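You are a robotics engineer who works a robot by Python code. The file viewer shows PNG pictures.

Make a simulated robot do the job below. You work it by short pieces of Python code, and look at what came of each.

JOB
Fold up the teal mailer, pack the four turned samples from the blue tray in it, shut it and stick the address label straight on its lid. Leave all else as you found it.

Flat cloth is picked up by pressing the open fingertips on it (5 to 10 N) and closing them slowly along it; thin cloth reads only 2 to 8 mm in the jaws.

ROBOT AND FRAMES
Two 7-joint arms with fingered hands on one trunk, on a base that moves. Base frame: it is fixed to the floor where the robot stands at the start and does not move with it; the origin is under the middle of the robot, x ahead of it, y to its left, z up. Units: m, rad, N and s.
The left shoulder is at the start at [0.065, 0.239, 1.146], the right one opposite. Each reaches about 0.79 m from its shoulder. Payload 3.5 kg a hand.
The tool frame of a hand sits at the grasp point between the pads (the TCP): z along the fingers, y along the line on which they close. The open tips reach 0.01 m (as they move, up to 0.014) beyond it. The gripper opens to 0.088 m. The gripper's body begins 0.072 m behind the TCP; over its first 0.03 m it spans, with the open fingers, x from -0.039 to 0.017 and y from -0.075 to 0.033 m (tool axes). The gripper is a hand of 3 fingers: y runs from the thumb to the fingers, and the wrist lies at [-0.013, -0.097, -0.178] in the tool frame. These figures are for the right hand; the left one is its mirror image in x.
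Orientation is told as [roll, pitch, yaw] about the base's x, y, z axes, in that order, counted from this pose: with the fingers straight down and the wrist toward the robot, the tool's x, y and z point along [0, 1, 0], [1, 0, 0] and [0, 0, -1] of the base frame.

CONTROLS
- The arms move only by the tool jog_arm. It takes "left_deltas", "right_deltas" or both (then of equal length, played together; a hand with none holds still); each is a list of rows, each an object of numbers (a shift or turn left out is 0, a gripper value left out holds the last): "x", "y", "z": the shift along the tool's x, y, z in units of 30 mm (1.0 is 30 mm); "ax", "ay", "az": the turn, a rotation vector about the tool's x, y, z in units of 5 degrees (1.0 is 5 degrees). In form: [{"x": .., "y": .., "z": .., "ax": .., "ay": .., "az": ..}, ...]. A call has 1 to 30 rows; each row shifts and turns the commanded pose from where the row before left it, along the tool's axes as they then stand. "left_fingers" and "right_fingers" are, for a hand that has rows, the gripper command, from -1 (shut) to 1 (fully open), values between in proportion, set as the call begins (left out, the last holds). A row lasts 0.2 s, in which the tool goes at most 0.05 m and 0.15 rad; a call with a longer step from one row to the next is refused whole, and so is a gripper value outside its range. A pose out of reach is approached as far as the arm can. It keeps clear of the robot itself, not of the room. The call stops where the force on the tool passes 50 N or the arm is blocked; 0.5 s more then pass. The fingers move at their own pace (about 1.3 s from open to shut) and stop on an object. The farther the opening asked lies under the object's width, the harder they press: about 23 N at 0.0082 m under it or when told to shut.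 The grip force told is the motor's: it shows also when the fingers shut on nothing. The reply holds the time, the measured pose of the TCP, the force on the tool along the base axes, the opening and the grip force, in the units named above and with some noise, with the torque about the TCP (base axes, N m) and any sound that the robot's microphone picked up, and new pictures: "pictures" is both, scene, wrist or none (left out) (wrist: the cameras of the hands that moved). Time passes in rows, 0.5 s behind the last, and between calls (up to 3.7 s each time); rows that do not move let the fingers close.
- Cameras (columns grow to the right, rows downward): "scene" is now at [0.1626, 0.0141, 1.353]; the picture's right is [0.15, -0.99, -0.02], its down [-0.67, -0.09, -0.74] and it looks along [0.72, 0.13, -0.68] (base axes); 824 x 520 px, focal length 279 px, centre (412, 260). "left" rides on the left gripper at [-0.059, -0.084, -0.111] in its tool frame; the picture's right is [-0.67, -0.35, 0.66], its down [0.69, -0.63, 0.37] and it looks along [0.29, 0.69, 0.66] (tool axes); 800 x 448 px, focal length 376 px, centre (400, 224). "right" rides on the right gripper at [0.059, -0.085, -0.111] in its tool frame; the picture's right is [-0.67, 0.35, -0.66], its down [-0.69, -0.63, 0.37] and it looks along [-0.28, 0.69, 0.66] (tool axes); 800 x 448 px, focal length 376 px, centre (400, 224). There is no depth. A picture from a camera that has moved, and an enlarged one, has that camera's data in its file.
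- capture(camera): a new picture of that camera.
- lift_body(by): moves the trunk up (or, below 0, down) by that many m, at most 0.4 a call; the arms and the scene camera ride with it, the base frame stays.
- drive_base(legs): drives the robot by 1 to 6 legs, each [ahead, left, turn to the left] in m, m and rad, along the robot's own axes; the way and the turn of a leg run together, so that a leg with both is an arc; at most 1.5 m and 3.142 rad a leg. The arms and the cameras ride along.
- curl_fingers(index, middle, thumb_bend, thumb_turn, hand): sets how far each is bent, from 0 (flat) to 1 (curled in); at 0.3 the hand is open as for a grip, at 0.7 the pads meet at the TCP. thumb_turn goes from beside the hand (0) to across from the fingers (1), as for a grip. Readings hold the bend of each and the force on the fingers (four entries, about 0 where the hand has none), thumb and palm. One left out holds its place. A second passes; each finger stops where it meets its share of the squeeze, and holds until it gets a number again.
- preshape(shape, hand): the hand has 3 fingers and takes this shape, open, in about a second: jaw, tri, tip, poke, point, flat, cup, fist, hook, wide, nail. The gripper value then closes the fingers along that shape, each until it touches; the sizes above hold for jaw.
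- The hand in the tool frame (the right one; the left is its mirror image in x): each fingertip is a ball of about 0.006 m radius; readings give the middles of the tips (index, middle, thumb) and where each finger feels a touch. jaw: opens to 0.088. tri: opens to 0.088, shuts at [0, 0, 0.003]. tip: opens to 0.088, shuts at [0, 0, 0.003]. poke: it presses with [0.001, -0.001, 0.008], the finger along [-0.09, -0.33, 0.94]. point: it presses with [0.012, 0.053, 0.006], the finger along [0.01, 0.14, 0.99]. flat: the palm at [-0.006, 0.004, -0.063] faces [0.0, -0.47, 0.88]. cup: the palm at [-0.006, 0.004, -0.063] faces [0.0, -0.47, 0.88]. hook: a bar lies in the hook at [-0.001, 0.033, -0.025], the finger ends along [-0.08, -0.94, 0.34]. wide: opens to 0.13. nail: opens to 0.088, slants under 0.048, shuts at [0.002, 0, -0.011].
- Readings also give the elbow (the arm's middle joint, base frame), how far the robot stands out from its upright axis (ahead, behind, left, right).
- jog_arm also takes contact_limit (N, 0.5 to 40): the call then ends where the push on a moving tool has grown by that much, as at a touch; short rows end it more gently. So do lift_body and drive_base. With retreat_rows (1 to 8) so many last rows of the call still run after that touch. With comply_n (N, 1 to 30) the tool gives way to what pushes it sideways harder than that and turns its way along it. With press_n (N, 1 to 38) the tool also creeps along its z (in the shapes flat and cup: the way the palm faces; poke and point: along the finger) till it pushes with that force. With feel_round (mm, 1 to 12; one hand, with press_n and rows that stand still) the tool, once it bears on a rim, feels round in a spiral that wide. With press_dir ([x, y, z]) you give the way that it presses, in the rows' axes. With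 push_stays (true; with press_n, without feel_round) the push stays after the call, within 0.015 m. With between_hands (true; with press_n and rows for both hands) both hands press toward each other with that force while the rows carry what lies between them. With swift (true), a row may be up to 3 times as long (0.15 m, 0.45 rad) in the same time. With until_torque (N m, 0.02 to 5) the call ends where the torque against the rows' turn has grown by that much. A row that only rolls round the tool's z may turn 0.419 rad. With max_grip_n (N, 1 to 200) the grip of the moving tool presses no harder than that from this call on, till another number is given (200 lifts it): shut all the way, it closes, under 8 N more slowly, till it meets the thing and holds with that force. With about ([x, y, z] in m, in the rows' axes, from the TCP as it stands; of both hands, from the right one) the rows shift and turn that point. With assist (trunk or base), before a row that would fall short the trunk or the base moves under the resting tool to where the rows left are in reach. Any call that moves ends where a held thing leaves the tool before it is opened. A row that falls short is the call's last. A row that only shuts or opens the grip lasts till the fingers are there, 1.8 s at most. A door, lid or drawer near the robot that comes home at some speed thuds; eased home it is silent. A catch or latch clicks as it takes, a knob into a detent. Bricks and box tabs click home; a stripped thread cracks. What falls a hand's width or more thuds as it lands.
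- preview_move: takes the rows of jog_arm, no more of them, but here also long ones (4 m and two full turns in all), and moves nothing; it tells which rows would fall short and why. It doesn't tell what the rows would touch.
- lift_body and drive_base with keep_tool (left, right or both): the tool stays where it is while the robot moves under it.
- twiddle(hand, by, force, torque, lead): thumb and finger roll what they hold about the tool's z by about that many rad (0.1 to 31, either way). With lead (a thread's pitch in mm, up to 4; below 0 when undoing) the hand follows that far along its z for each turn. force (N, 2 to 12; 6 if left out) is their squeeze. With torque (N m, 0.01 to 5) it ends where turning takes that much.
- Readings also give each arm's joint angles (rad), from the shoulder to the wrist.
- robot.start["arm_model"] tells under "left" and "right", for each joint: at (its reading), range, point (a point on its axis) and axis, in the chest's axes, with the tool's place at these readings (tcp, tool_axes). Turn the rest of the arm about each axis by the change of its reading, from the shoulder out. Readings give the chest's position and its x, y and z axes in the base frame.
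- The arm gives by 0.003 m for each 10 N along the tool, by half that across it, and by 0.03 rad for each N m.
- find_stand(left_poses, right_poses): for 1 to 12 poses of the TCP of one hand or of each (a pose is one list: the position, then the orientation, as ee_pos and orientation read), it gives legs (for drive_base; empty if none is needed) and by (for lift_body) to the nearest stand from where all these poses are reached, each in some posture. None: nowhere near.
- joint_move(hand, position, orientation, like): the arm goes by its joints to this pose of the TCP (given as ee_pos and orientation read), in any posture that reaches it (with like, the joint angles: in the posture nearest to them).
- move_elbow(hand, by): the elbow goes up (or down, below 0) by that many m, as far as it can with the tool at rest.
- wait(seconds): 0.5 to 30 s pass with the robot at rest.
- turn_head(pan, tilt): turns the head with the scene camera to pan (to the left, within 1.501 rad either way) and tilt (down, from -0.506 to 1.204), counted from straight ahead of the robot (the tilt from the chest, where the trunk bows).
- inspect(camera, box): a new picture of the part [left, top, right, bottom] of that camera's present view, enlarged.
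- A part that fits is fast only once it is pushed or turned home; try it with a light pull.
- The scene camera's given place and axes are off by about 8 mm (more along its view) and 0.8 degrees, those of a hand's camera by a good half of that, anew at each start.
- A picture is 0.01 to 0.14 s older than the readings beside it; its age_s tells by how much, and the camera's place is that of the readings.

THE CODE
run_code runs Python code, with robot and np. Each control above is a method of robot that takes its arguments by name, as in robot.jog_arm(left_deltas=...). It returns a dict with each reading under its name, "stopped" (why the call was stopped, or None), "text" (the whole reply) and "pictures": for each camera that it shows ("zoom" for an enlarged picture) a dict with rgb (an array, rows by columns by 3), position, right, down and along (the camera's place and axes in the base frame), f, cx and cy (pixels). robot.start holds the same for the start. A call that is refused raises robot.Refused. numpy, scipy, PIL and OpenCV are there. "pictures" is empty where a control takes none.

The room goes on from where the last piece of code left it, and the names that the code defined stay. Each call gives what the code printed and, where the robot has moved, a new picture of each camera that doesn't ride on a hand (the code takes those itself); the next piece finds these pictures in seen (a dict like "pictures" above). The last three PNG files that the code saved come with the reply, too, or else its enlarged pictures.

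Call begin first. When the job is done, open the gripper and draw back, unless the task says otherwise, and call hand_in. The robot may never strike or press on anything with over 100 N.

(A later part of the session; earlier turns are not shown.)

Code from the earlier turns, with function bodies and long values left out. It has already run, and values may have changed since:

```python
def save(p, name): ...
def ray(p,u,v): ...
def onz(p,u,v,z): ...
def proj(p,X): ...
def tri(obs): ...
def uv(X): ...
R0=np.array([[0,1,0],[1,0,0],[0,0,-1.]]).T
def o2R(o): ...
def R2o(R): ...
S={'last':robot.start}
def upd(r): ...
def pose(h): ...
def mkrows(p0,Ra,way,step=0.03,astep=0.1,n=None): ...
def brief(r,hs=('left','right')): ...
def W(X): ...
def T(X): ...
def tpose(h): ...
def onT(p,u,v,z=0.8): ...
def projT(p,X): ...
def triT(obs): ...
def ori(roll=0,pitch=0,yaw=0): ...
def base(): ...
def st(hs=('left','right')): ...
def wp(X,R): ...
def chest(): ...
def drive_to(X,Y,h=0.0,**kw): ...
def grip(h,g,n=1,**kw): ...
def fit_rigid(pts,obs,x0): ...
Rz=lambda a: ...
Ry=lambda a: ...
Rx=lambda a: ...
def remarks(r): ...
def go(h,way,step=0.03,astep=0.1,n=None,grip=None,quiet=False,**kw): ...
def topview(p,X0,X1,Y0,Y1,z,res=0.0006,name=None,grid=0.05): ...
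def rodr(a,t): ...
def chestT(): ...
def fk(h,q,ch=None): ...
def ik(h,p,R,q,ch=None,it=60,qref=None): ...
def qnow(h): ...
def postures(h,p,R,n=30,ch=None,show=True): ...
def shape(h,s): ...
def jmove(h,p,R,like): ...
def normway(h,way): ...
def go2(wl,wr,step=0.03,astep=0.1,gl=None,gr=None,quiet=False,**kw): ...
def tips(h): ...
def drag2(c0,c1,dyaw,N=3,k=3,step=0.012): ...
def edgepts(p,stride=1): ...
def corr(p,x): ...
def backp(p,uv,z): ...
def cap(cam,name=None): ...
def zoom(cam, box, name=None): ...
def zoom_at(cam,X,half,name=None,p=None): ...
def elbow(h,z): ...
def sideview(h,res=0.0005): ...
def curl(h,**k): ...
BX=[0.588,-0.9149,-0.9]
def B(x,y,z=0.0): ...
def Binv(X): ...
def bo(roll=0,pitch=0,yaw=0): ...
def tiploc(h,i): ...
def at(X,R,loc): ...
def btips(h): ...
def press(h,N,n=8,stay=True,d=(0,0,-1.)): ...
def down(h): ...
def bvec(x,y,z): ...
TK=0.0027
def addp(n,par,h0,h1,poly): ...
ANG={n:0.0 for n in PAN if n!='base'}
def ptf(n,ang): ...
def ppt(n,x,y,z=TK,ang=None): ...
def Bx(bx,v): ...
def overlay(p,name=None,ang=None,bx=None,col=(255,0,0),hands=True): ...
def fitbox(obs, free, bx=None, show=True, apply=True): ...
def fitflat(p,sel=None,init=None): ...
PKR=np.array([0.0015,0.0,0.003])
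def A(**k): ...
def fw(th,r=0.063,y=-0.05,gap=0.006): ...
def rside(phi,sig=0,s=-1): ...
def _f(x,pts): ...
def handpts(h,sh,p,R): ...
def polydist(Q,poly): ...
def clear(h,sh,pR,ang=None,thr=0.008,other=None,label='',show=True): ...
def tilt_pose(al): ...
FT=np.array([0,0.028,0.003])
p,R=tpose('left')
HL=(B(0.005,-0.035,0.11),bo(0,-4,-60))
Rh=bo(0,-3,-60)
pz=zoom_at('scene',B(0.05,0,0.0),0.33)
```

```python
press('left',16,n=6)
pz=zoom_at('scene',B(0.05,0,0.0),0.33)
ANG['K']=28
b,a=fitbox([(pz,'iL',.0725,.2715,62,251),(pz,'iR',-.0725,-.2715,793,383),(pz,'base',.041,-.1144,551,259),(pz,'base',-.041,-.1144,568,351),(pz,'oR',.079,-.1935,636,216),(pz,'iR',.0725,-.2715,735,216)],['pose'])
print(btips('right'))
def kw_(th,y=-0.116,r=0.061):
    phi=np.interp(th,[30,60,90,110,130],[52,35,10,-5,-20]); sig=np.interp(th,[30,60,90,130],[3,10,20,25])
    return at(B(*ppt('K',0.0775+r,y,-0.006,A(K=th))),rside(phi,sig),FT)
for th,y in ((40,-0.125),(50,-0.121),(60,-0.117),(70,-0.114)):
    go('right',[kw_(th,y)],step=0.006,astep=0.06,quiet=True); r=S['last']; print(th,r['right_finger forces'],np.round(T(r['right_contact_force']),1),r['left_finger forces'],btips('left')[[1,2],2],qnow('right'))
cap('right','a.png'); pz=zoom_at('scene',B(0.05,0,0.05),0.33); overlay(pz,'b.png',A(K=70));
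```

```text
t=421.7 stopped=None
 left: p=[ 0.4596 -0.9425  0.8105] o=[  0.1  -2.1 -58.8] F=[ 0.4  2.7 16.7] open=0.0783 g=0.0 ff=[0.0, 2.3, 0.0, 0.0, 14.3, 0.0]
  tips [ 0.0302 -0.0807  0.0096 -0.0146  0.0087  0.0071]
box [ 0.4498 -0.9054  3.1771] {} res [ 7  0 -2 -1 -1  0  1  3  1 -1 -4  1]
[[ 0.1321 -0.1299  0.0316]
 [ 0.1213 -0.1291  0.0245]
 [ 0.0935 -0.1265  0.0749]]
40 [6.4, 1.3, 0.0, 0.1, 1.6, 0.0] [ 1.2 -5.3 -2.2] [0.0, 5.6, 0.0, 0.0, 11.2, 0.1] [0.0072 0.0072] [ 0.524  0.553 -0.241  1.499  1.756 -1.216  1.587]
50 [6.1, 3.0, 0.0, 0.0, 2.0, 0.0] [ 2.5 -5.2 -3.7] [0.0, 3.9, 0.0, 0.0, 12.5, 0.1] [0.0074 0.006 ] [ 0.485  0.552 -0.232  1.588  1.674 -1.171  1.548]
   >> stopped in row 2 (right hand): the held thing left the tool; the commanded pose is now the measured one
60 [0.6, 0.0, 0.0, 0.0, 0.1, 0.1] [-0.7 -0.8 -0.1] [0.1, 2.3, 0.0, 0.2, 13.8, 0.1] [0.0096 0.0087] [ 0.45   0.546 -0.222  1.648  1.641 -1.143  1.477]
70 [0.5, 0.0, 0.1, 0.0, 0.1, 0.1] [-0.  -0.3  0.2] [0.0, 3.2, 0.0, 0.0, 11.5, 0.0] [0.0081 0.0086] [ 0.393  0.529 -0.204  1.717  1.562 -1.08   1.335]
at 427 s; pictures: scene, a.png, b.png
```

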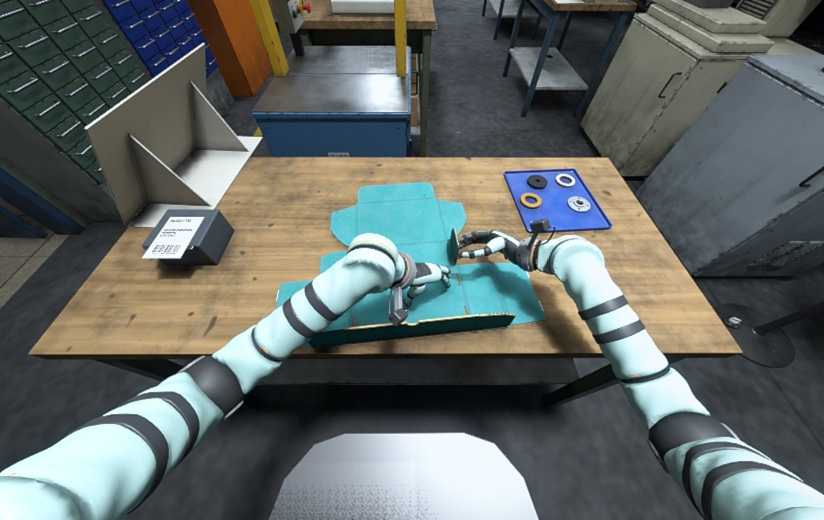

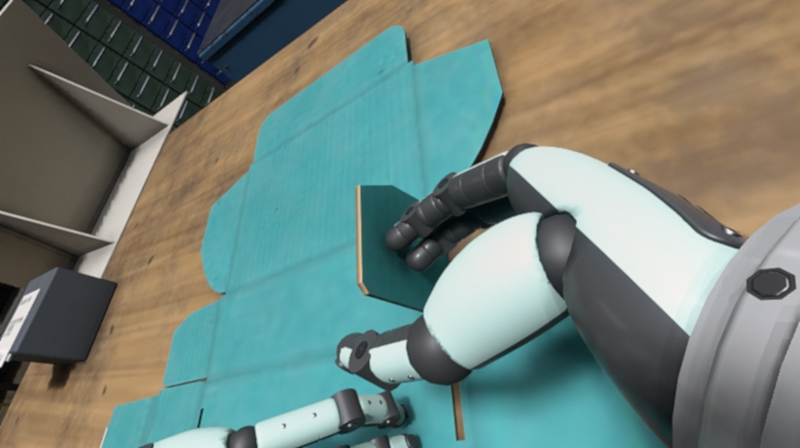

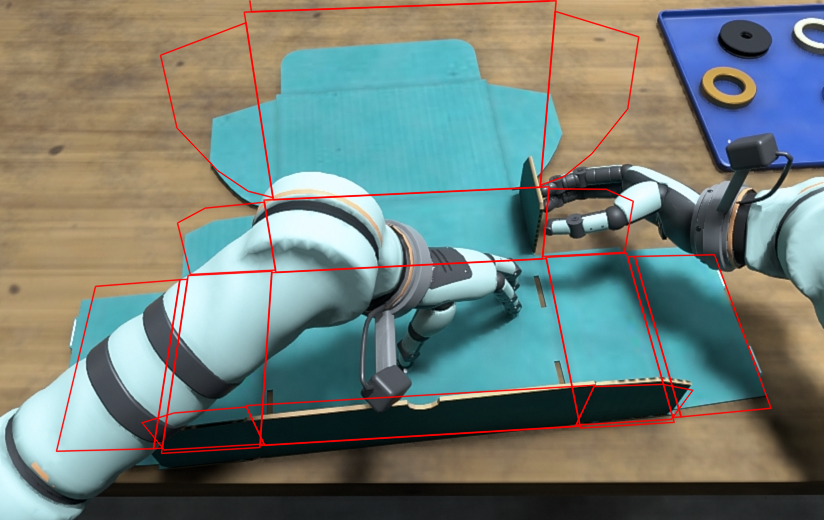

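```python
p,R=tpose('right')
go('right',[p+bvec(0,-0.06,0.0),p+bvec(-0.01,-0.09,0.07)],step=0.015,quiet=True)
pw=cap('right','a.png'); pz=zoom_at('scene',B(0.08,-0.05,0.03),0.28,'b.png'); st()
```

```text
t=431.9 stopped=None
 left: p=[ 0.4577 -0.9403  0.8111] o=[  0.1  -2.1 -59. ] F=[-0.2  2.8 15.5] open=0.0786 g=0.1 ff=[0.0, 2.6, 0.0, 0.1, 13.2, 0.2]
 right: p=[ 0.5317 -1.1086  0.9374] o=[74.9 25.9 -3.7] F=[ 0.1 -0.1 -0.6] open=0.0436 g=0.1 ff=[0.0, 0.0, 0.0, 0.0, 0.1, 0.0]
at 432 s; pictures: scene, a.png, b.png
```

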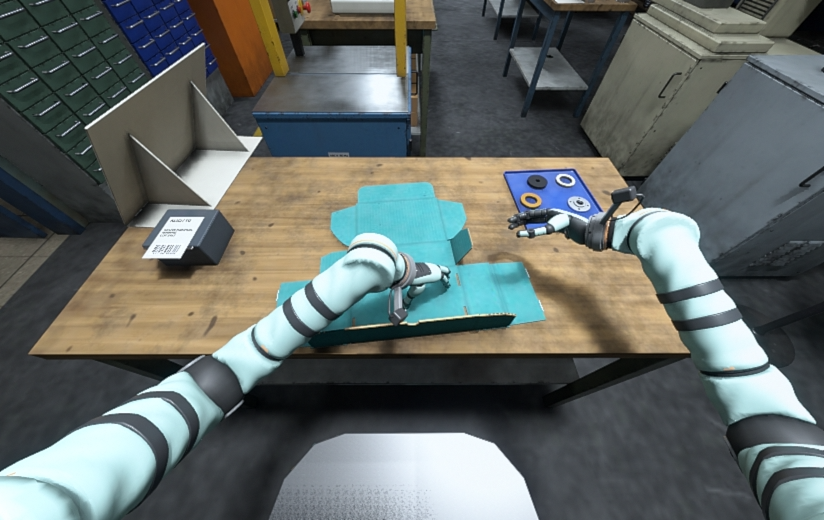

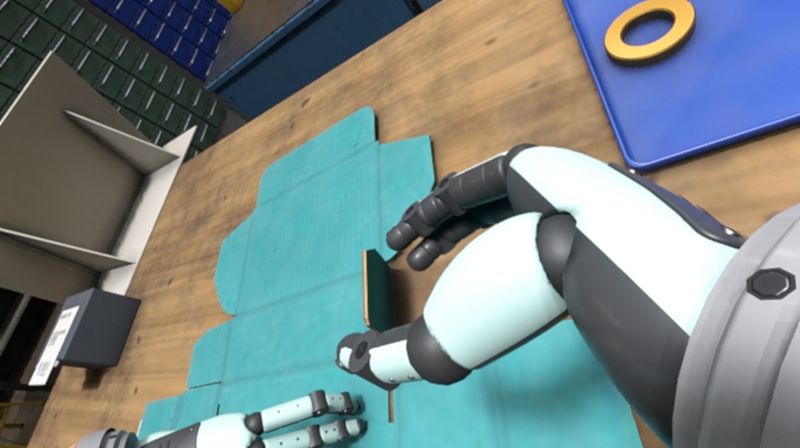

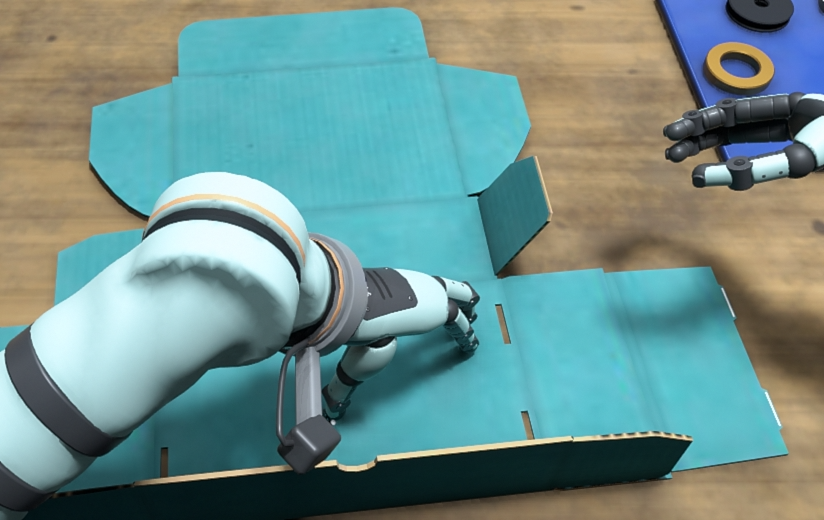

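```python
ANG['K']=0; ANG['eKR']=70
b,a=fitbox([(pz,'iR',-.0725,-.2715,788,454),(pz,'base',.041,-.1144,503,324),(pz,'oR',.079,-.1935,603,269),(pz,'iR',.0725,-.2715,711,267),(pz,'lid',.3035,-.11,435,58),(pz,'lid',.3035,.11,173,77),(pz,'dR',.275,-.174,516,76),(pz,'dL',.275,.174,93,108),(pz,'eKR',.133,-.191,536,156),(pz,'eKR',.080,-.191,552,217)],['pose','eKR','K'])
overlay(pz,'a.png'); overlay(pw,'b.png')
def earpinch(th,e=80):
    a=A(K=th,eKR=e); X=B(*ppt('eKR',0.122,-0.1175-0.04,TK/2,a))
    return (X,Rz(BX[2])@Ry(-0.6*th)@Rx(90-e)@ori(0,0,90)),a
hold=(B(0.0,-0.04,0.012),bo(0,-1,-65))
for th in (0,30,50,65,75):
    pr,a=earpinch(th); print(Binv(pr[0]),pr[1][:,2]); clear('right',-1,pr,a,other=(1,hold),label=th,thr=0.012); print(ik('right',pr[0],pr[1],[0.7,0.7,-0.7,1.5,1.5,-1.2,0])[:3])
```

```text
box [ 0.4465 -0.9036  5.9769] {'eKR': np.float64(67.7), 'K': np.float64(2.0)} res [ 1  1  1  0 -2  0 -1  0  0  0  0  0  0  0  0  0 -1 -1  1  0]
[ 0.122  -0.1244  0.0407] [-0.0181  0.1727 -0.9848]
0 right eKR/idx1:6 eKR/idx2:-1 eKR/mid1:9 eKR/mid2:-1 eKR/thb0:11 eKR/thb1:6 eKR/thb2:-1
(array([ 0.9956,  0.498 , -0.4628,  1.019 ,  2.0964, -1.7487, -0.7853]), np.float64(9.900422517974962e-06), np.float64(0.7659803836667574))
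[ 0.0963 -0.1244  0.0577] [ 0.2846  0.2044 -0.9366]
30 right eKR/idx1:6 eKR/idx2:-1 eKR/mid1:8 eKR/mid2:-2 eKR/thb0:11 eKR/thb1:6 eKR/thb2:-1
(array([ 0.818 ,  0.7189, -0.5607,  1.5108,  1.9588, -1.3368, -0.918 ]), np.float64(6.4112632774052125e-06), np.float64(0.9035254874774472))
[ 0.0759 -0.1244  0.0608] [ 0.4716  0.224  -0.8529]
50 right eKR/idx1:6 eKR/idx2:-1 eKR/mid1:8 eKR/mid2:-2 eKR/thb0:11 eKR/thb1:6 eKR/thb2:-1
(array([ 0.6758,  0.7942, -0.5411,  1.7418,  1.7894, -1.1187, -1.0249]), np.float64(3.95479326682771e-06), np.float64(0.7714727795599094))
[ 0.0606 -0.1244  0.0583] [ 0.5983  0.2372 -0.7653]
65 right eKR/idx1:6 eKR/idx2:-1 eKR/mid1:8 eKR/mid2:-2 eKR/thb0:11 eKR/thb1:6 eKR/thb2:-1
(array([ 0.5759,  0.8506, -0.5561,  1.8709,  1.6589, -0.9209, -1.1374]), np.float64(2.779267779720958e-06), np.float64(0.6423443645565263))
[ 0.051  -0.1244  0.0545] [ 0.6745  0.2452 -0.6964]
75 right eKR/idx1:6 eKR/idx2:-1 eKR/mid1:8 eKR/mid2:-2 eKR/thb0:11 eKR/thb1:6 eKR/thb2:-1
(array([ 0.5194,  0.8926, -0.5888,  1.9341,  1.5716, -0.7644, -1.228 ]), np.float64(2.1303024789119102e-06), np.float64(0.5791912276904714))
at 432 s; pictures: a.png, b.png
```

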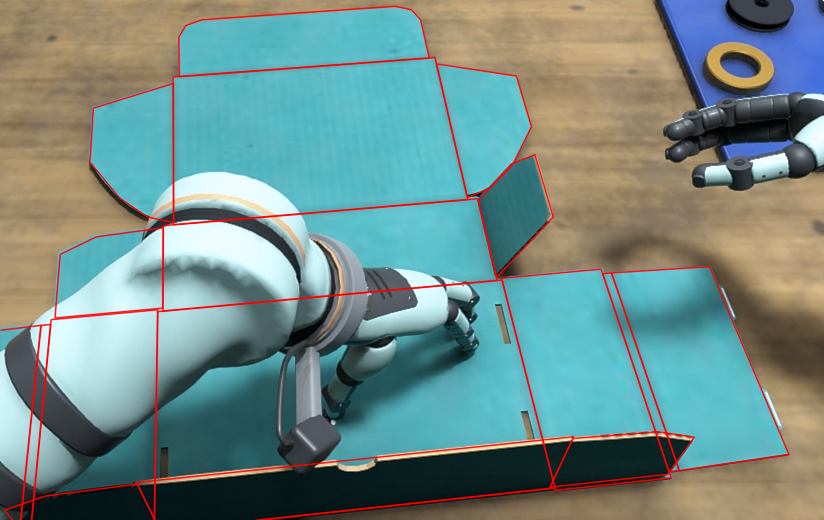

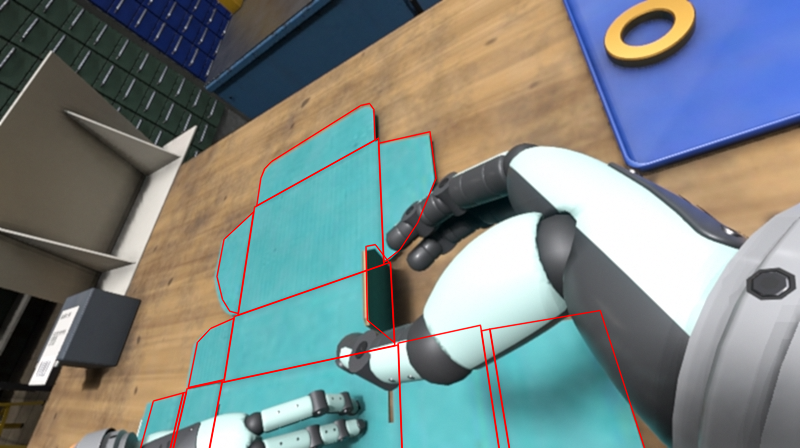

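```python
def earpinch(th,e=70):
    a=A(K=th,eKR=e); X=B(*ppt('eKR',0.122,-0.1175-0.04,TK/2,a))
    return (X,Rz(BX[2])@Ry(-0.8*th)@Rx(90-e)@ori(0,0,90)),a
hold=(B(-0.005,-0.02,0.012),bo(0,-1.3,-68))
for th in (50,70,85):
    pr,a=earpinch(th); clear('right',-1,pr,a,other=(1,hold),label=th,thr=0.015); clear('left',1,hold,a,thr=0.015)
p,R=tpose('left')
go('left',[p+[0,0,0.012],(hold[0]+[0,0,0.012],hold[1]),hold[0]+[0,0,0.004]],quiet=True,grip=1)
press('left',22,n=10)
pr,a=earpinch(0); X,R=pr
p,Rn=tpose('right')
go('right',[(X-R[:,2]*0.11,R)],grip=-0.3); print(qnow('right'))
go('right',[X],step=0.012,contact_limit=3)
cap('right','a.png');
```

```text
50 right eKR/idx1:6 eKR/idx2:-1 eKR/mid1:8 eKR/mid2:-2 eKR/thb0:11 eKR/thb1:6 eKR/thb2:-1
 left base/idx1:10 base/idx2:2 base/mid1:15 base/mid2:1 base/thb1:14 base/thb2:1 table/idx1:13 table/idx2:5 table/mid2:4 table/thb2:4
70 right eKR/idx1:6 eKR/idx2:-1 eKR/mid1:8 eKR/mid2:-2 eKR/thb0:11 eKR/thb1:6 eKR/thb2:-1
 left base/idx1:10 base/idx2:2 base/mid1:15 base/mid2:1 base/thb1:14 base/thb2:1 table/idx1:13 table/idx2:5 table/mid2:4 table/thb2:4
85 right eKR/idx1:6 eKR/idx2:-1 eKR/mid1:8 eKR/mid2:-2 eKR/thb0:11 eKR/thb1:6 eKR/thb2:-1 iR/cam:-3 table/cam:-1
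 left base/idx1:10 base/idx2:2 base/mid1:15 base/mid2:1 base/thb1:14 base/thb2:1 table/idx1:13 table/idx2:5 table/mid2:4 table/thb2:4
   !! left off target by 6 mm, 1.1 deg
t=438.0 stopped=None
 left: p=[ 0.4447 -0.9247  0.811 ] o=[  0.3  -2.1 -61.9] F=[ 0.2  0.3 20.7] open=0.0807 g=0.1 ff=[0.1, 7.4, 0.0, 0.0, 12.8, 0.0]
  tips [ 0.0088 -0.0687  0.0101 -0.0235  0.0279  0.0067]
t=443.1 stopped=None
 right: p=[ 0.5854 -1.0583  0.9456] o=[ -0.5 -20.1  96.6] F=[ 0.2  0.6 -0.3] open=0.0293 g=0.0 ff=[0.1, 0.0, 0.1, 0.1, 0.1, 0.0]
[ 1.011  0.504 -0.087  1.08   2.302 -2.161 -0.515]
t=448.2 stopped=None
 right: p=[ 0.5807 -1.0206  0.838 ] o=[ -0.3 -20.1  96.4] F=[-0.4  0.2  0.3] open=0.0293 g=0.1 ff=[0.0, 0.0, 0.1, 0.1, 0.0, 0.0]
at 448 s; pictures: scene, a.png
```

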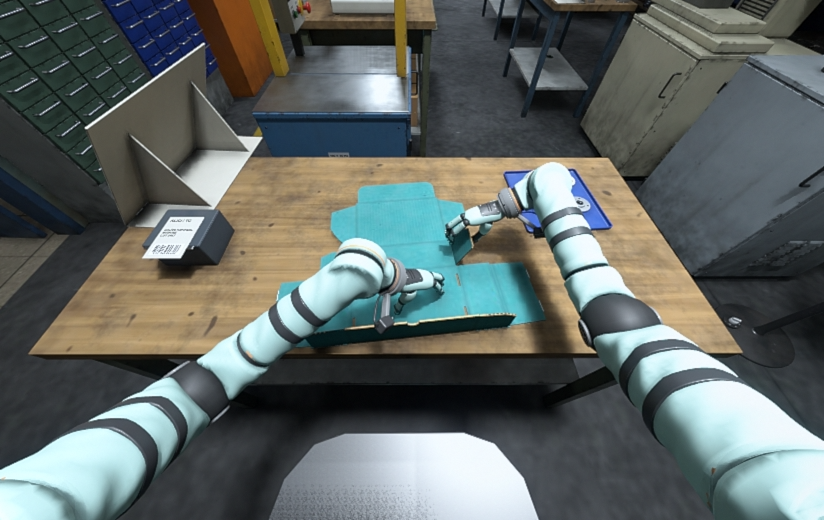

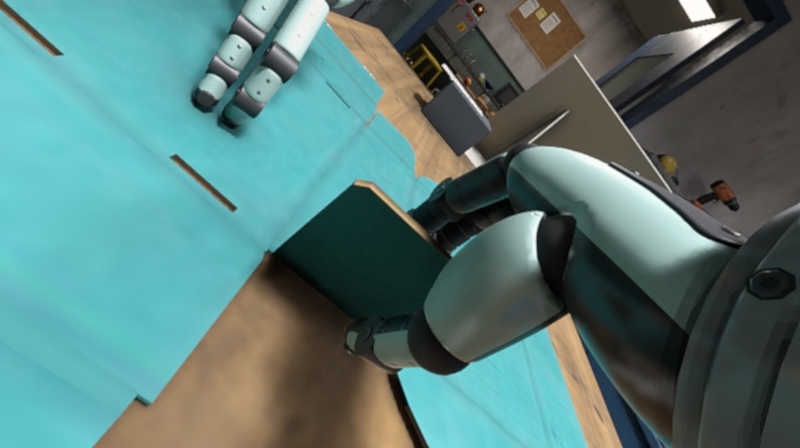

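```python
def earpinch(th,e=70):
    a=A(K=th,eKR=e); X=B(*ppt('eKR',0.122,-0.1175-0.04,TK/2,a))
    return (X,Rz(BX[2])@Ry(-0.6*th)@Rx(90-e)@ori(0,0,90)),a
pr,a=earpinch(85); clear('right',-1,pr,a,other=(1,hold),thr=0.02)
grip('right',-1,n=4)
for th in (10,20,30,40,50):
    r=go('right',[earpinch(th)[0]],step=0.005,astep=0.05,quiet=True); print(th,r['right_finger forces'],np.round(T(r['right_contact_force']),1),r['left_finger forces'],btips('left')[[1,2]].ravel())
    if r['stopped']: break
cap('right','a.png'); pz=zoom_at('scene',B(0.08,0,0.05),0.33); overlay(pz,'b.png',A(K=th));
```

```text
right eKR/idx0:15 eKR/idx1:6 eKR/idx2:-0 eKR/mid0:19 eKR/mid1:6 eKR/mid2:-3 eKR/thb0:12 eKR/thb1:6 eKR/thb2:-2
t=452.4 stopped=None
 right: p=[ 0.5803 -1.0204  0.8375] o=[ -0.5 -20.2  96.5] F=[-2.9  0.7  0.1] open=0.0 g=23.8 ff=[12.8, 10.3, 0.0, 0.1, 22.0, 0.1]
10 [11.1, 11.2, 0.0, 0.0, 20.9, 0.0] [-1.3  3.2 -6.1] [0.1, 7.8, 0.0, 0.1, 14.4, 0.0] [ 0.0231 -0.0639  0.0089 -0.0236  0.0263  0.0084]
20 [10.7, 10.1, 0.1, 0.0, 20.2, 0.0] [ 0.3  2.8 -9.6] [0.0, 8.7, 0.1, 0.0, 14.8, 0.0] [ 0.0224 -0.068   0.0098 -0.0237  0.024   0.0072]
30 [10.6, 10.5, 0.0, 0.0, 20.9, 0.1] [  1.7   4.2 -11.1] [0.0, 10.8, 0.1, 0.0, 12.5, 0.0] [ 0.0212 -0.0682  0.0119 -0.0244  0.0239  0.0087]
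40 [11.1, 9.7, 0.0, 0.0, 21.1, 0.1] [ 4.   2.6 -9.4] [0.1, 9.8, 0.0, 0.1, 11.1, 0.1] [ 0.0211 -0.0655  0.0093 -0.026   0.0232  0.0091]
50 [11.6, 8.5, 0.0, 0.0, 21.5, 0.1] [ 5.6  1.2 -9.4] [0.1, 9.2, 0.1, 0.0, 12.9, 0.1] [ 0.0221 -0.0638  0.0092 -0.0252  0.0232  0.0092]
at 458 s; pictures: scene, a.png, b.png
```

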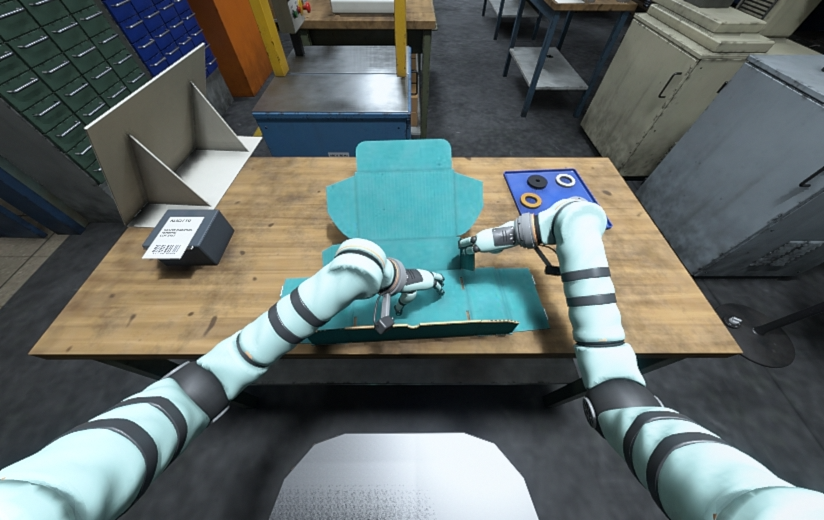

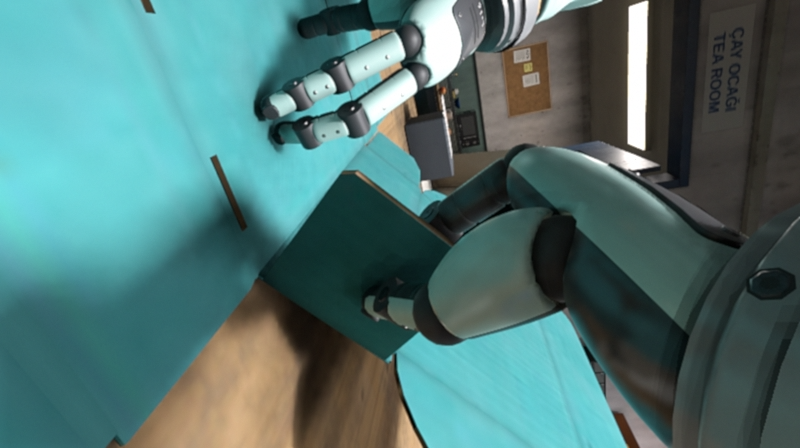

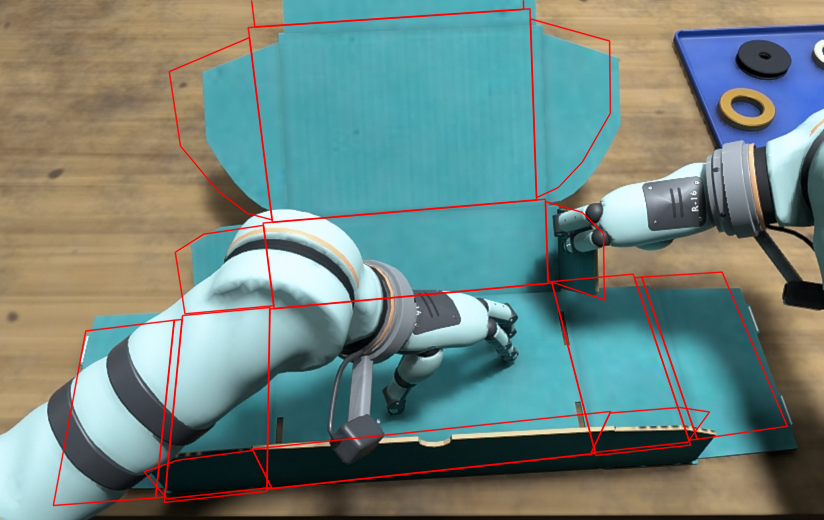

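```python
pw=cap('right')
ANG['K']=40
b,a=fitbox([(pz,'iR',-.0725,-.2715,797,448),(pz,'base',.041,-.1144,564,328),(pz,'iR',.0725,-.2715,737,288),(pz,'iL',.0725,.2715,94,317),(pz,'lid',.3035,-.11,541,27),(pz,'lid',.3035,.11,279,35),(pz,'dR',.275,-.174,619,58),(pz,'dL',.275,.174,203,72),(pw,'eKR',.149,-.1175,388,362),(pw,'eKR',.080,-.191,348,172),(pw,'eKR',.080,-.1175,260,276),(pw,'base',.041,-.1144,229,192)],['pose','eKR','K','lid'])
p,R=tpose('right'); Q,t=ptf('eKR',ANG); print('pinch on ear',(Binv(p)-t)@Q)
def arc(h,hinge,axis,dth,rot=1.0,k=None):
    p,R=tpose(h); c=B(*hinge); ax=bvec(*axis); k=k or max(1,int(np.ceil(abs(dth)/4)))
    return [(c+rodr(ax,np.radians(dth*i/k))@(p-c), rodr(ax,np.radians(rot*dth*i/k))@R) for i in range(1,k+1)]
for d in (20,40):
    w=arc('right',(0.0775,0,TK/2),(0,-1,0),d,0.6); clear('right',-1,w[-1],A(K=ANG['K']+d),other=(1,tpose('left')),thr=0.015)
```

```text
box [ 0.443  -0.907   2.7566] {'eKR': np.float64(78.6), 'K': np.float64(37.9), 'lid': np.float64(0.5)} res [-2  2 -2  1  0  2  3  2  0 -1  0  0 -2  0  0  0 -7 -1 -1 -1  1  2 -1  4]
pinch on ear [ 0.1228 -0.1572  0.003 ]
 right eKR/idx0:12 eKR/idx1:6 eKR/idx2:1 eKR/mid1:9 eKR/mid2:1 eKR/thb0:15 eKR/thb1:6 eKR/thb2:-4
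 right eKR/idx0:12 eKR/idx1:6 eKR/idx2:1 eKR/mid1:9 eKR/mid2:0 eKR/thb1:6 eKR/thb2:-4
at 460 s; pictures: none, as the robot has not moved
```

```python
p,R=tpose('right'); go('right',[p+[0,0,-0.002]],quiet=True)
for i in range(5):
    r=go('right',arc('right',(0.0775,0,TK/2),(0,-1,0),9,0.6),step=0.005,astep=0.05,quiet=True); print(Binv(tpose('right')[0]),r['right_finger forces'],np.round(T(r['right_contact_force']),1),r['left_finger forces'])
    if r['stopped']: break
pw=cap('right','a.png'); pz=zoom_at('scene',B(0.05,0,0.08),0.36); overlay(pz,'b.png',A(K=83));
```

```text
[ 0.0812 -0.1234  0.0592] [12.8, 8.9, 0.0, 0.0, 23.6, 0.0] [ 5.1 -0.9 -4.3] [0.0, 6.0, 0.0, 0.0, 15.4, 0.0]
[ 0.0716 -0.1242  0.06  ] [12.5, 9.3, 0.0, 0.0, 24.2, 0.0] [ 5.4 -1.5 -4.2] [0.1, 5.5, 0.1, 0.1, 15.4, 0.1]
[ 0.0629 -0.1242  0.0594] [12.6, 9.9, 0.0, 0.0, 24.7, 0.0] [ 6.2 -1.2 -1.7] [0.0, 7.9, 0.0, 0.1, 14.6, 0.0]
[ 0.054  -0.1236  0.0576] [12.4, 10.4, 0.1, 0.0, 25.4, 0.0] [ 7.7 -1.8  0. ] [0.0, 7.9, 0.0, 0.1, 14.9, 0.1]
[ 0.0455 -0.1246  0.0532] [12.3, 11.5, 0.1, 0.1, 25.4, 0.1] [ 5.9 -0.4  3.3] [0.0, 4.8, 0.1, 0.1, 17.5, 0.0]
at 469 s; pictures: scene, a.png, b.png
```

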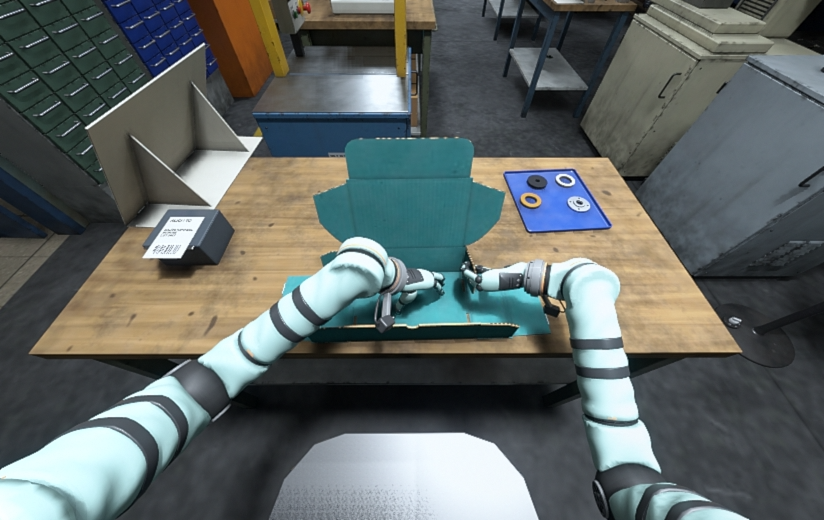

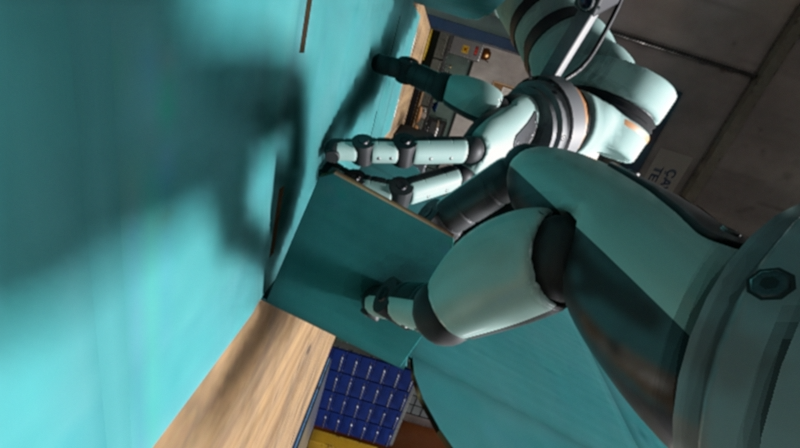

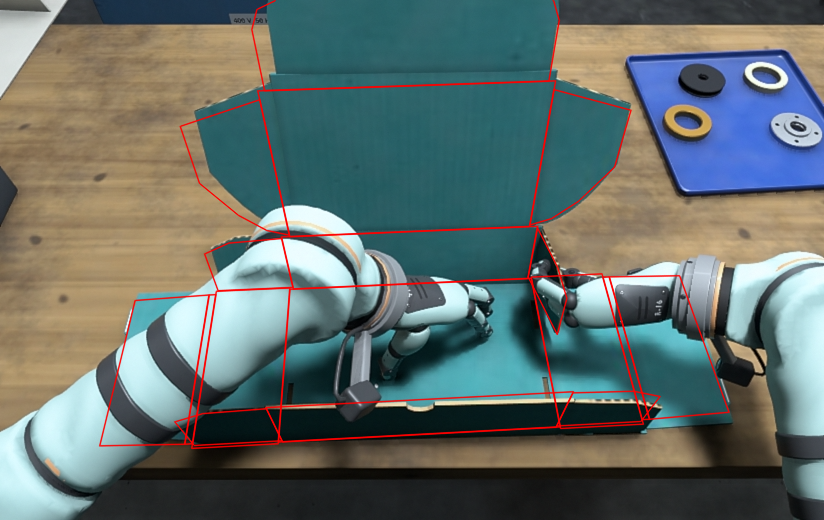

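```python
ANG['K']=78
b,a=fitbox([(pz,'iR',-.0725,-.2715,732,423),(pz,'iL',.0725,.2715,137,294),(pz,'lid',.3035,-.11,557,71),(pz,'lid',.3035,.11,271,74),(pz,'dR',.275,-.174,630,103),(pz,'dL',.275,.174,195,110),(pz,'eFR',-.133,-.191,661,405),(pw,'eKR',.149,-.1175,404,366),(pw,'eKR',.080,-.191,327,166),(pw,'eKR',.080,-.1175,264,298)],['pose','eKR','K','lid'])
r=go('right',arc('right',(0.0775,0,TK/2),(0,-1,0),6,0.3),step=0.005,astep=0.05)
for i in range(5):
    r=go('right',arc('right',(0.0775,0,TK/2),(0,-1,0),-8,0.6),step=0.005,astep=0.05,quiet=True); F=T(r['right_contact_force']); p=Binv(tpose('right')[0]); M=F[0]*p[2]-F[2]*(p[0]-0.0775); print(p,np.round(F,1),round(M,2))
    if M<0.03: break
grip('right',-0.3,n=2)
p,R=tpose('right'); go('right',[p-R[:,2]*0.08],step=0.015)
pw=cap('right','a.png'); pz=zoom_at('scene',B(0.08,0,0.05),0.36); overlay(pz,'b.png',A(K=45));
```

```text
box [ 0.4409 -0.9085  1.0059] {'eKR': np.float64(83.9), 'K': np.float64(76.9), 'lid': np.float64(0.6)} res [ 0  1  3  1  0 -1 -2  0  2  0 -2 -1  0  1 -3  0  0  0  2  1]
t=471.8 stopped=None
 right: p=[ 0.4888 -1.0284  0.8508] o=[-60.2  -8.8 112.2] F=[ 4.8 -0.4  3.1] open=0.0 g=23.0 ff=[10.7, 11.4, 0.0, 0.0, 23.8, 0.0]
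[ 0.0516 -0.1211  0.0533] [ 4.5 -1.4  1.1] 0.27
[ 0.0597 -0.1212  0.0572] [ 3.2 -1.   0.2] 0.18
[ 0.0673 -0.1226  0.0587] [ 1.3 -0.8  0.2] 0.08
[ 0.0747 -0.1213  0.0585] [ 0.5 -0.6 -1.1] 0.02
t=477.1 stopped=None
 right: p=[ 0.5188 -1.0283  0.8604] o=[-41.3 -15.2 108.7] F=[-0.1  0.5  0.5] open=0.0305 g=0.1 ff=[0.0, 0.0, 0.1, 0.0, 0.0, 0.1]
t=478.9 stopped=None
 right: p=[ 0.4736 -1.0574  0.9189] o=[-41.3 -15.2 108.7] F=[-0.9  0.1 -0.8] open=0.0306 g=0.1 ff=[0.0, 0.0, 0.0, 0.1, 0.0, 0.0]
at 479 s; pictures: scene, a.png, b.png
```

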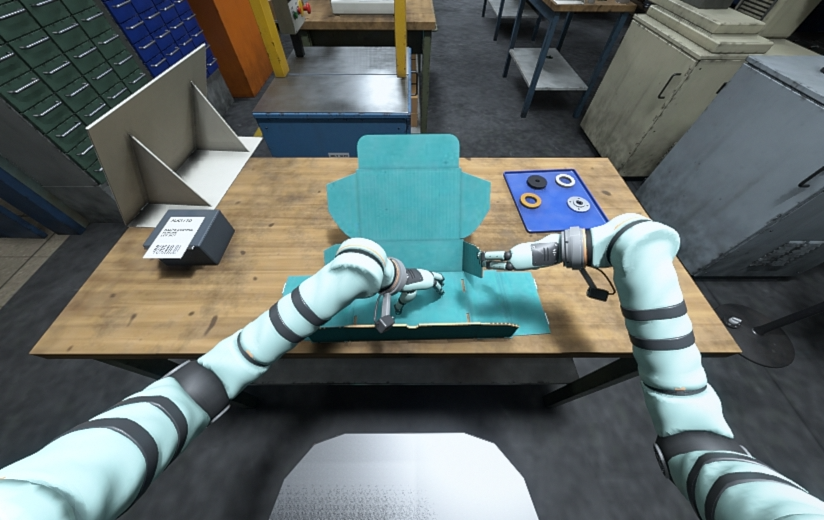

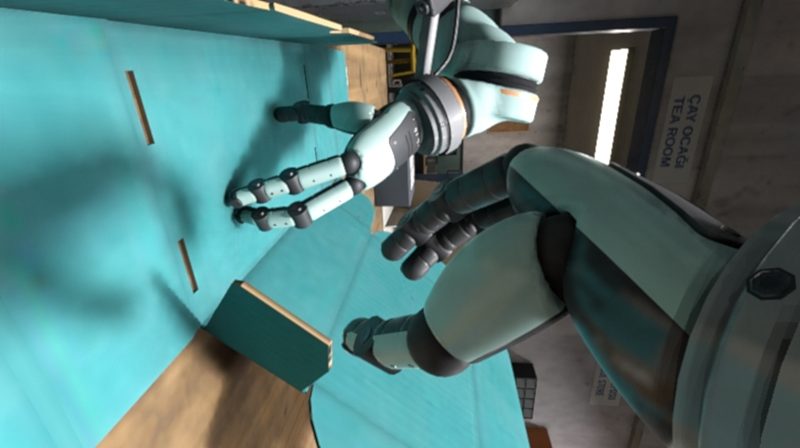

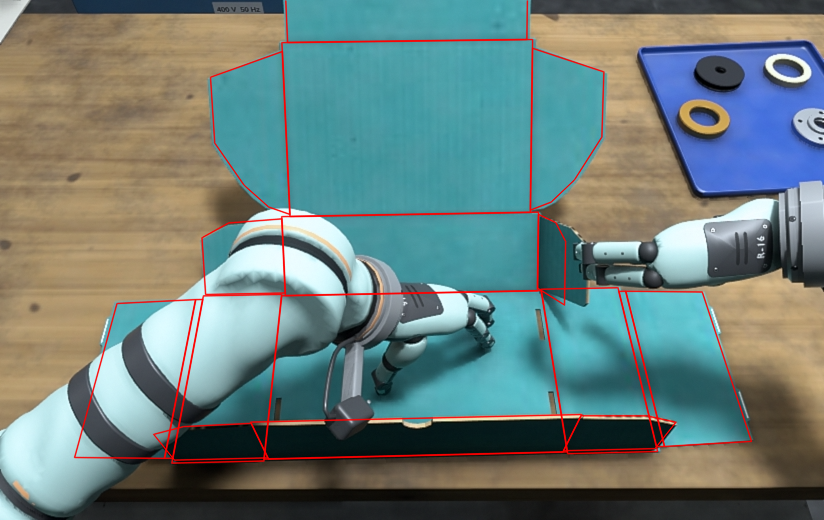

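```python
ANG.update(K=47,eKR=66)
b,a=fitbox([(pz,'iR',-.0725,-.2715,752,442),(pz,'iL',.0725,.2715,117,303),(pz,'lid',.3035,-.11,534,40),(pz,'lid',.3035,.11,281,43),(pz,'dR',.275,-.174,606,72),(pz,'dL',.275,.174,209,77),(pw,'eKR',.149,-.1175,303,390),(pw,'eKR',.080,-.191,238,282),(pw,'eKR',.133,-.191,331,339),(pw,'eKR',.080,-.1175,203,326),(pw,'base',.041,-.1144,188,266)],['pose','eKR','K','lid'])
Rp=bo(0,-20,35)
def ep(e,gap=0.006,K=None): 
    a=A(eKR=e,K=K or ANG['K']); return at(B(*ppt('eKR',0.108,-0.1175-0.06,TK+gap,a)),Rp,PKR),a
for e in (66,45,20,0):
    pr,a=ep(e); clear('right','poke',pr,a,other=(1,tpose('left')),label=e,thr=0.012)
```

```text
box [ 0.4414 -0.908   0.9734] {'eKR': np.float64(68.9), 'K': np.float64(47.9), 'lid': np.float64(-2.3)} res [-1 -1  0  0 -1 -1  0 -1 -1 -1  0 -1 -3  0 -1 -7  1  2  0  0 -3  0]
66 right eKR/idx1:5 eKR/idx2:-0 eKR/mid0:10 eKR/mid1:-2 eKR/mid2:-1 eKR/thb1:7 eKR/thb2:9
45 right eKR/idx1:6 eKR/idx2:-0 eKR/mid0:11 eKR/mid1:4 eKR/mid2:5
20 right eKR/idx1:6 eKR/idx2:0 eKR/mid0:11 eKR/mid1:10 eKR/mid2:11
0 right eKR/idx1:5 eKR/idx2:0 eKR/mid0:10 eKR/mid1:10
at 479 s; pictures: none, as the robot has not moved
```

```python
p,R=tpose('right')
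go('right',[p+[-0.01,-0.01,0.03]],quiet=True); shape('right','poke')
def ep(e,gap=0.006,K=None,yaw=None): 
    a=A(eKR=e,K=K or ANG['K']); Rp=bo(0,-20,np.interp(e,[20,69],[25,0])); return at(B(*ppt('eKR',0.108,-0.1175-0.06,TK+gap,a)),Rp,PKR),a
(X,Rp),a=ep(69,gap=0.014)
clear('right','poke',(X,Rp),a,other=(1,tpose('left')),thr=0.015)
clear('right','poke',(X+[-0.04,0,0.06],Rp),a,other=(1,tpose('left')),thr=0.015)
```

```text
right eKR/idx1:10 eKR/idx2:8 eKR/mid0:9 eKR/mid1:5 eKR/mid2:9
 right
at 484 s; pictures: scene
```

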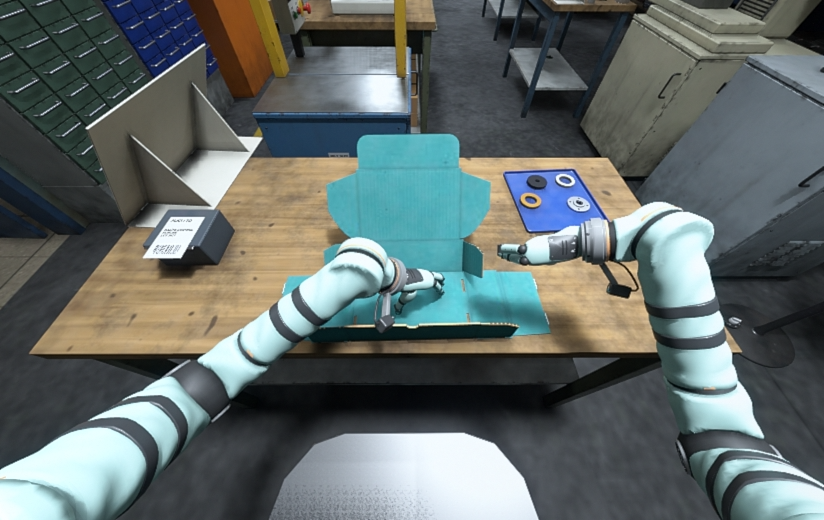

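```python
go('right',[(X+[-0.03,-0.02,0.07],Rp),(X+[-0.02,0,0.03],Rp),X],step=0.02)
for e in (55,40,25,10,0,-6):
    r=go('right',[ep(e,K=np.interp(e,[30,69],[42,48]))[0]],step=0.006,quiet=True); print(e,r['right_finger forces'])
    if max(r['right_finger forces'])>4: break
pw=cap('right','a.png')
p,R=tpose('right'); go('right',[p+bvec(-0.035,0,0.035),p+bvec(-0.04,-0.05,0.08)],step=0.012)
pz=zoom_at('scene',B(0.08,-0.05,0.05),0.3); overlay(pz,'b.png',A(eKR=30));
```

```text
t=491.1 stopped=None
 right: p=[ 0.496  -1.0344  0.8717] o=[  0.  -20.4   0.7] F=[-0.6 -0.2  0.3] open=0.0 g=0.2 ff=[0.0, 0.0, 0.0, 0.1, 0.0, 0.0]
55 [0.5, 0.0, 0.1, 0.0, 0.0, 0.0]
40 [0.3, 0.1, 0.1, 0.1, 0.0, 0.0]
25 [0.2, 0.0, 0.1, 0.1, 0.0, 0.0]
10 [0.2, 0.1, 0.1, 0.0, 0.0, 0.0]
0 [0.4, 0.0, 0.0, 0.0, 0.0, 0.0]
-6 [2.0, 0.0, 0.0, 0.1, 0.1, 0.1]
t=499.8 stopped=None
 right: p=[ 0.5053 -1.1365  0.9059] o=[ -0.  -19.9  25.7] F=[ 0.7 -0.   0.5] open=0.0 g=0.0 ff=[0.1, 0.1, 0.0, 0.1, 0.1, 0.0]
at 500 s; pictures: scene, a.png, b.png
```

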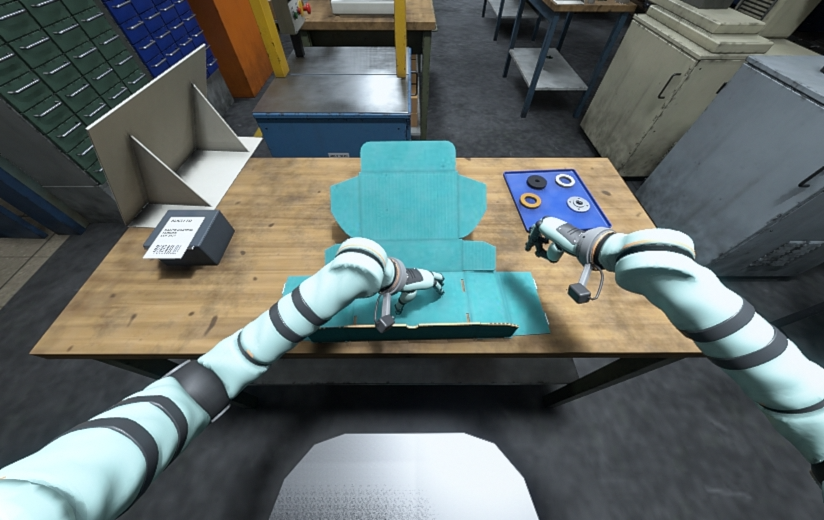

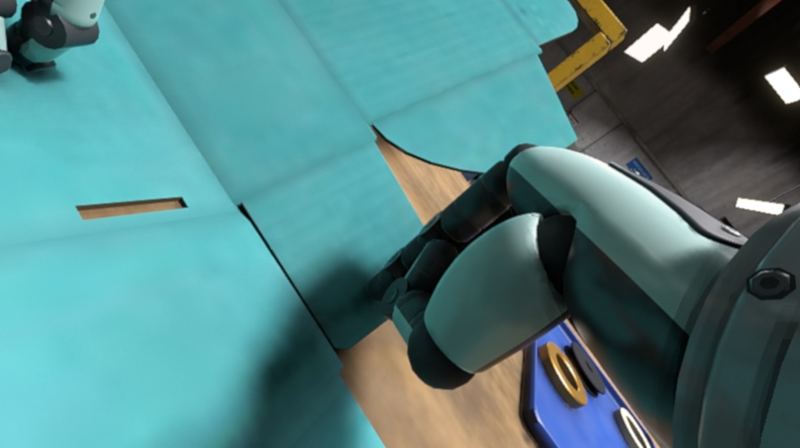

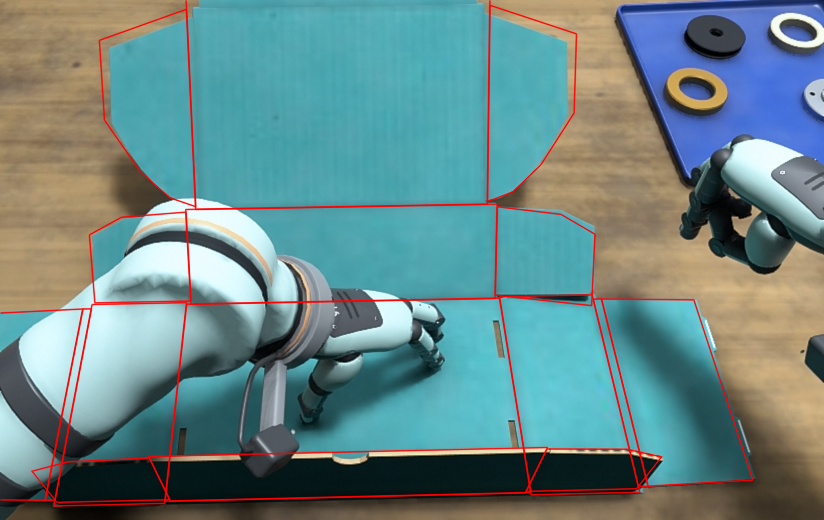

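```python
p,R=tpose('left')
go('left',[p+[0,0,0.095],([0.42,-0.66,0.95],bo(0,0,-50))],quiet=True)
drive_to(-0.04,-0.92)
pz=zoom_at('scene',B(0.08,0,0.05),0.36,'a.png')
def wallframe(th,diag,phi=None):
    phi=90-th if phi is None else phi
    d=Ry(phi)@Rx(90)@R0          # z along +y, y along the outer normal
    n=Ry(90-th)@np.array([1,0,0.])
    return Rz(BX[2])@rodr(n,np.radians(-diag))@d
res=[]
a=A(K=42,eKR=5)
for r_ in (0.058,0.063,0.068):
    for y in (-0.108,-0.102):
        for dg in (10,15,20,25,30):
            R=wallframe(42,dg); X=B(*ppt('K',0.0775+r_,y,TK/2,a))-R@np.array([0,0,0.003])
            o=clear('right',-1,(X,R),a,thr=0.03,show=False); m=min([d for t,n,d in o if n not in('idx2','mid2','thb2','idx1','mid1','thb1')]); res.append((round(m*1000,1),r_,y,dg,[ (t,n) for t,n,d in o if d==m]))
res.sort(key=lambda t:-t[0]); print(*res[:8],sep='\n'); print(wallframe(42,20))
```

```text
!! left off target by 10 mm, 0.4 deg
drive None [-0.0388 -0.9207  0.004 ]
(np.float64(11.1), 0.068, -0.108, 20, [('eKR', np.str_('palm'))])
(np.float64(9.2), 0.063, -0.108, 25, [('dR', np.str_('palm'))])
(np.float64(7.9), 0.058, -0.108, 25, [('eKR', np.str_('palm'))])
(np.float64(7.5), 0.068, -0.102, 20, [('dR', np.str_('palm'))])
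(np.float64(6.8), 0.063, -0.108, 20, [('eKR', np.str_('palm'))])
(np.float64(6.5), 0.068, -0.108, 25, [('dR', np.str_('palm'))])
(np.float64(5.6), 0.058, -0.108, 30, [('dR', np.str_('palm'))])
(np.float64(5.2), 0.068, -0.108, 15, [('eKR', np.str_('palm'))])
[[ 0.6924  0.669  -0.2701]
 [ 0.3538  0.0114  0.9352]
 [ 0.6288 -0.7431 -0.2289]]
at 508 s; pictures: scene, a.png
```

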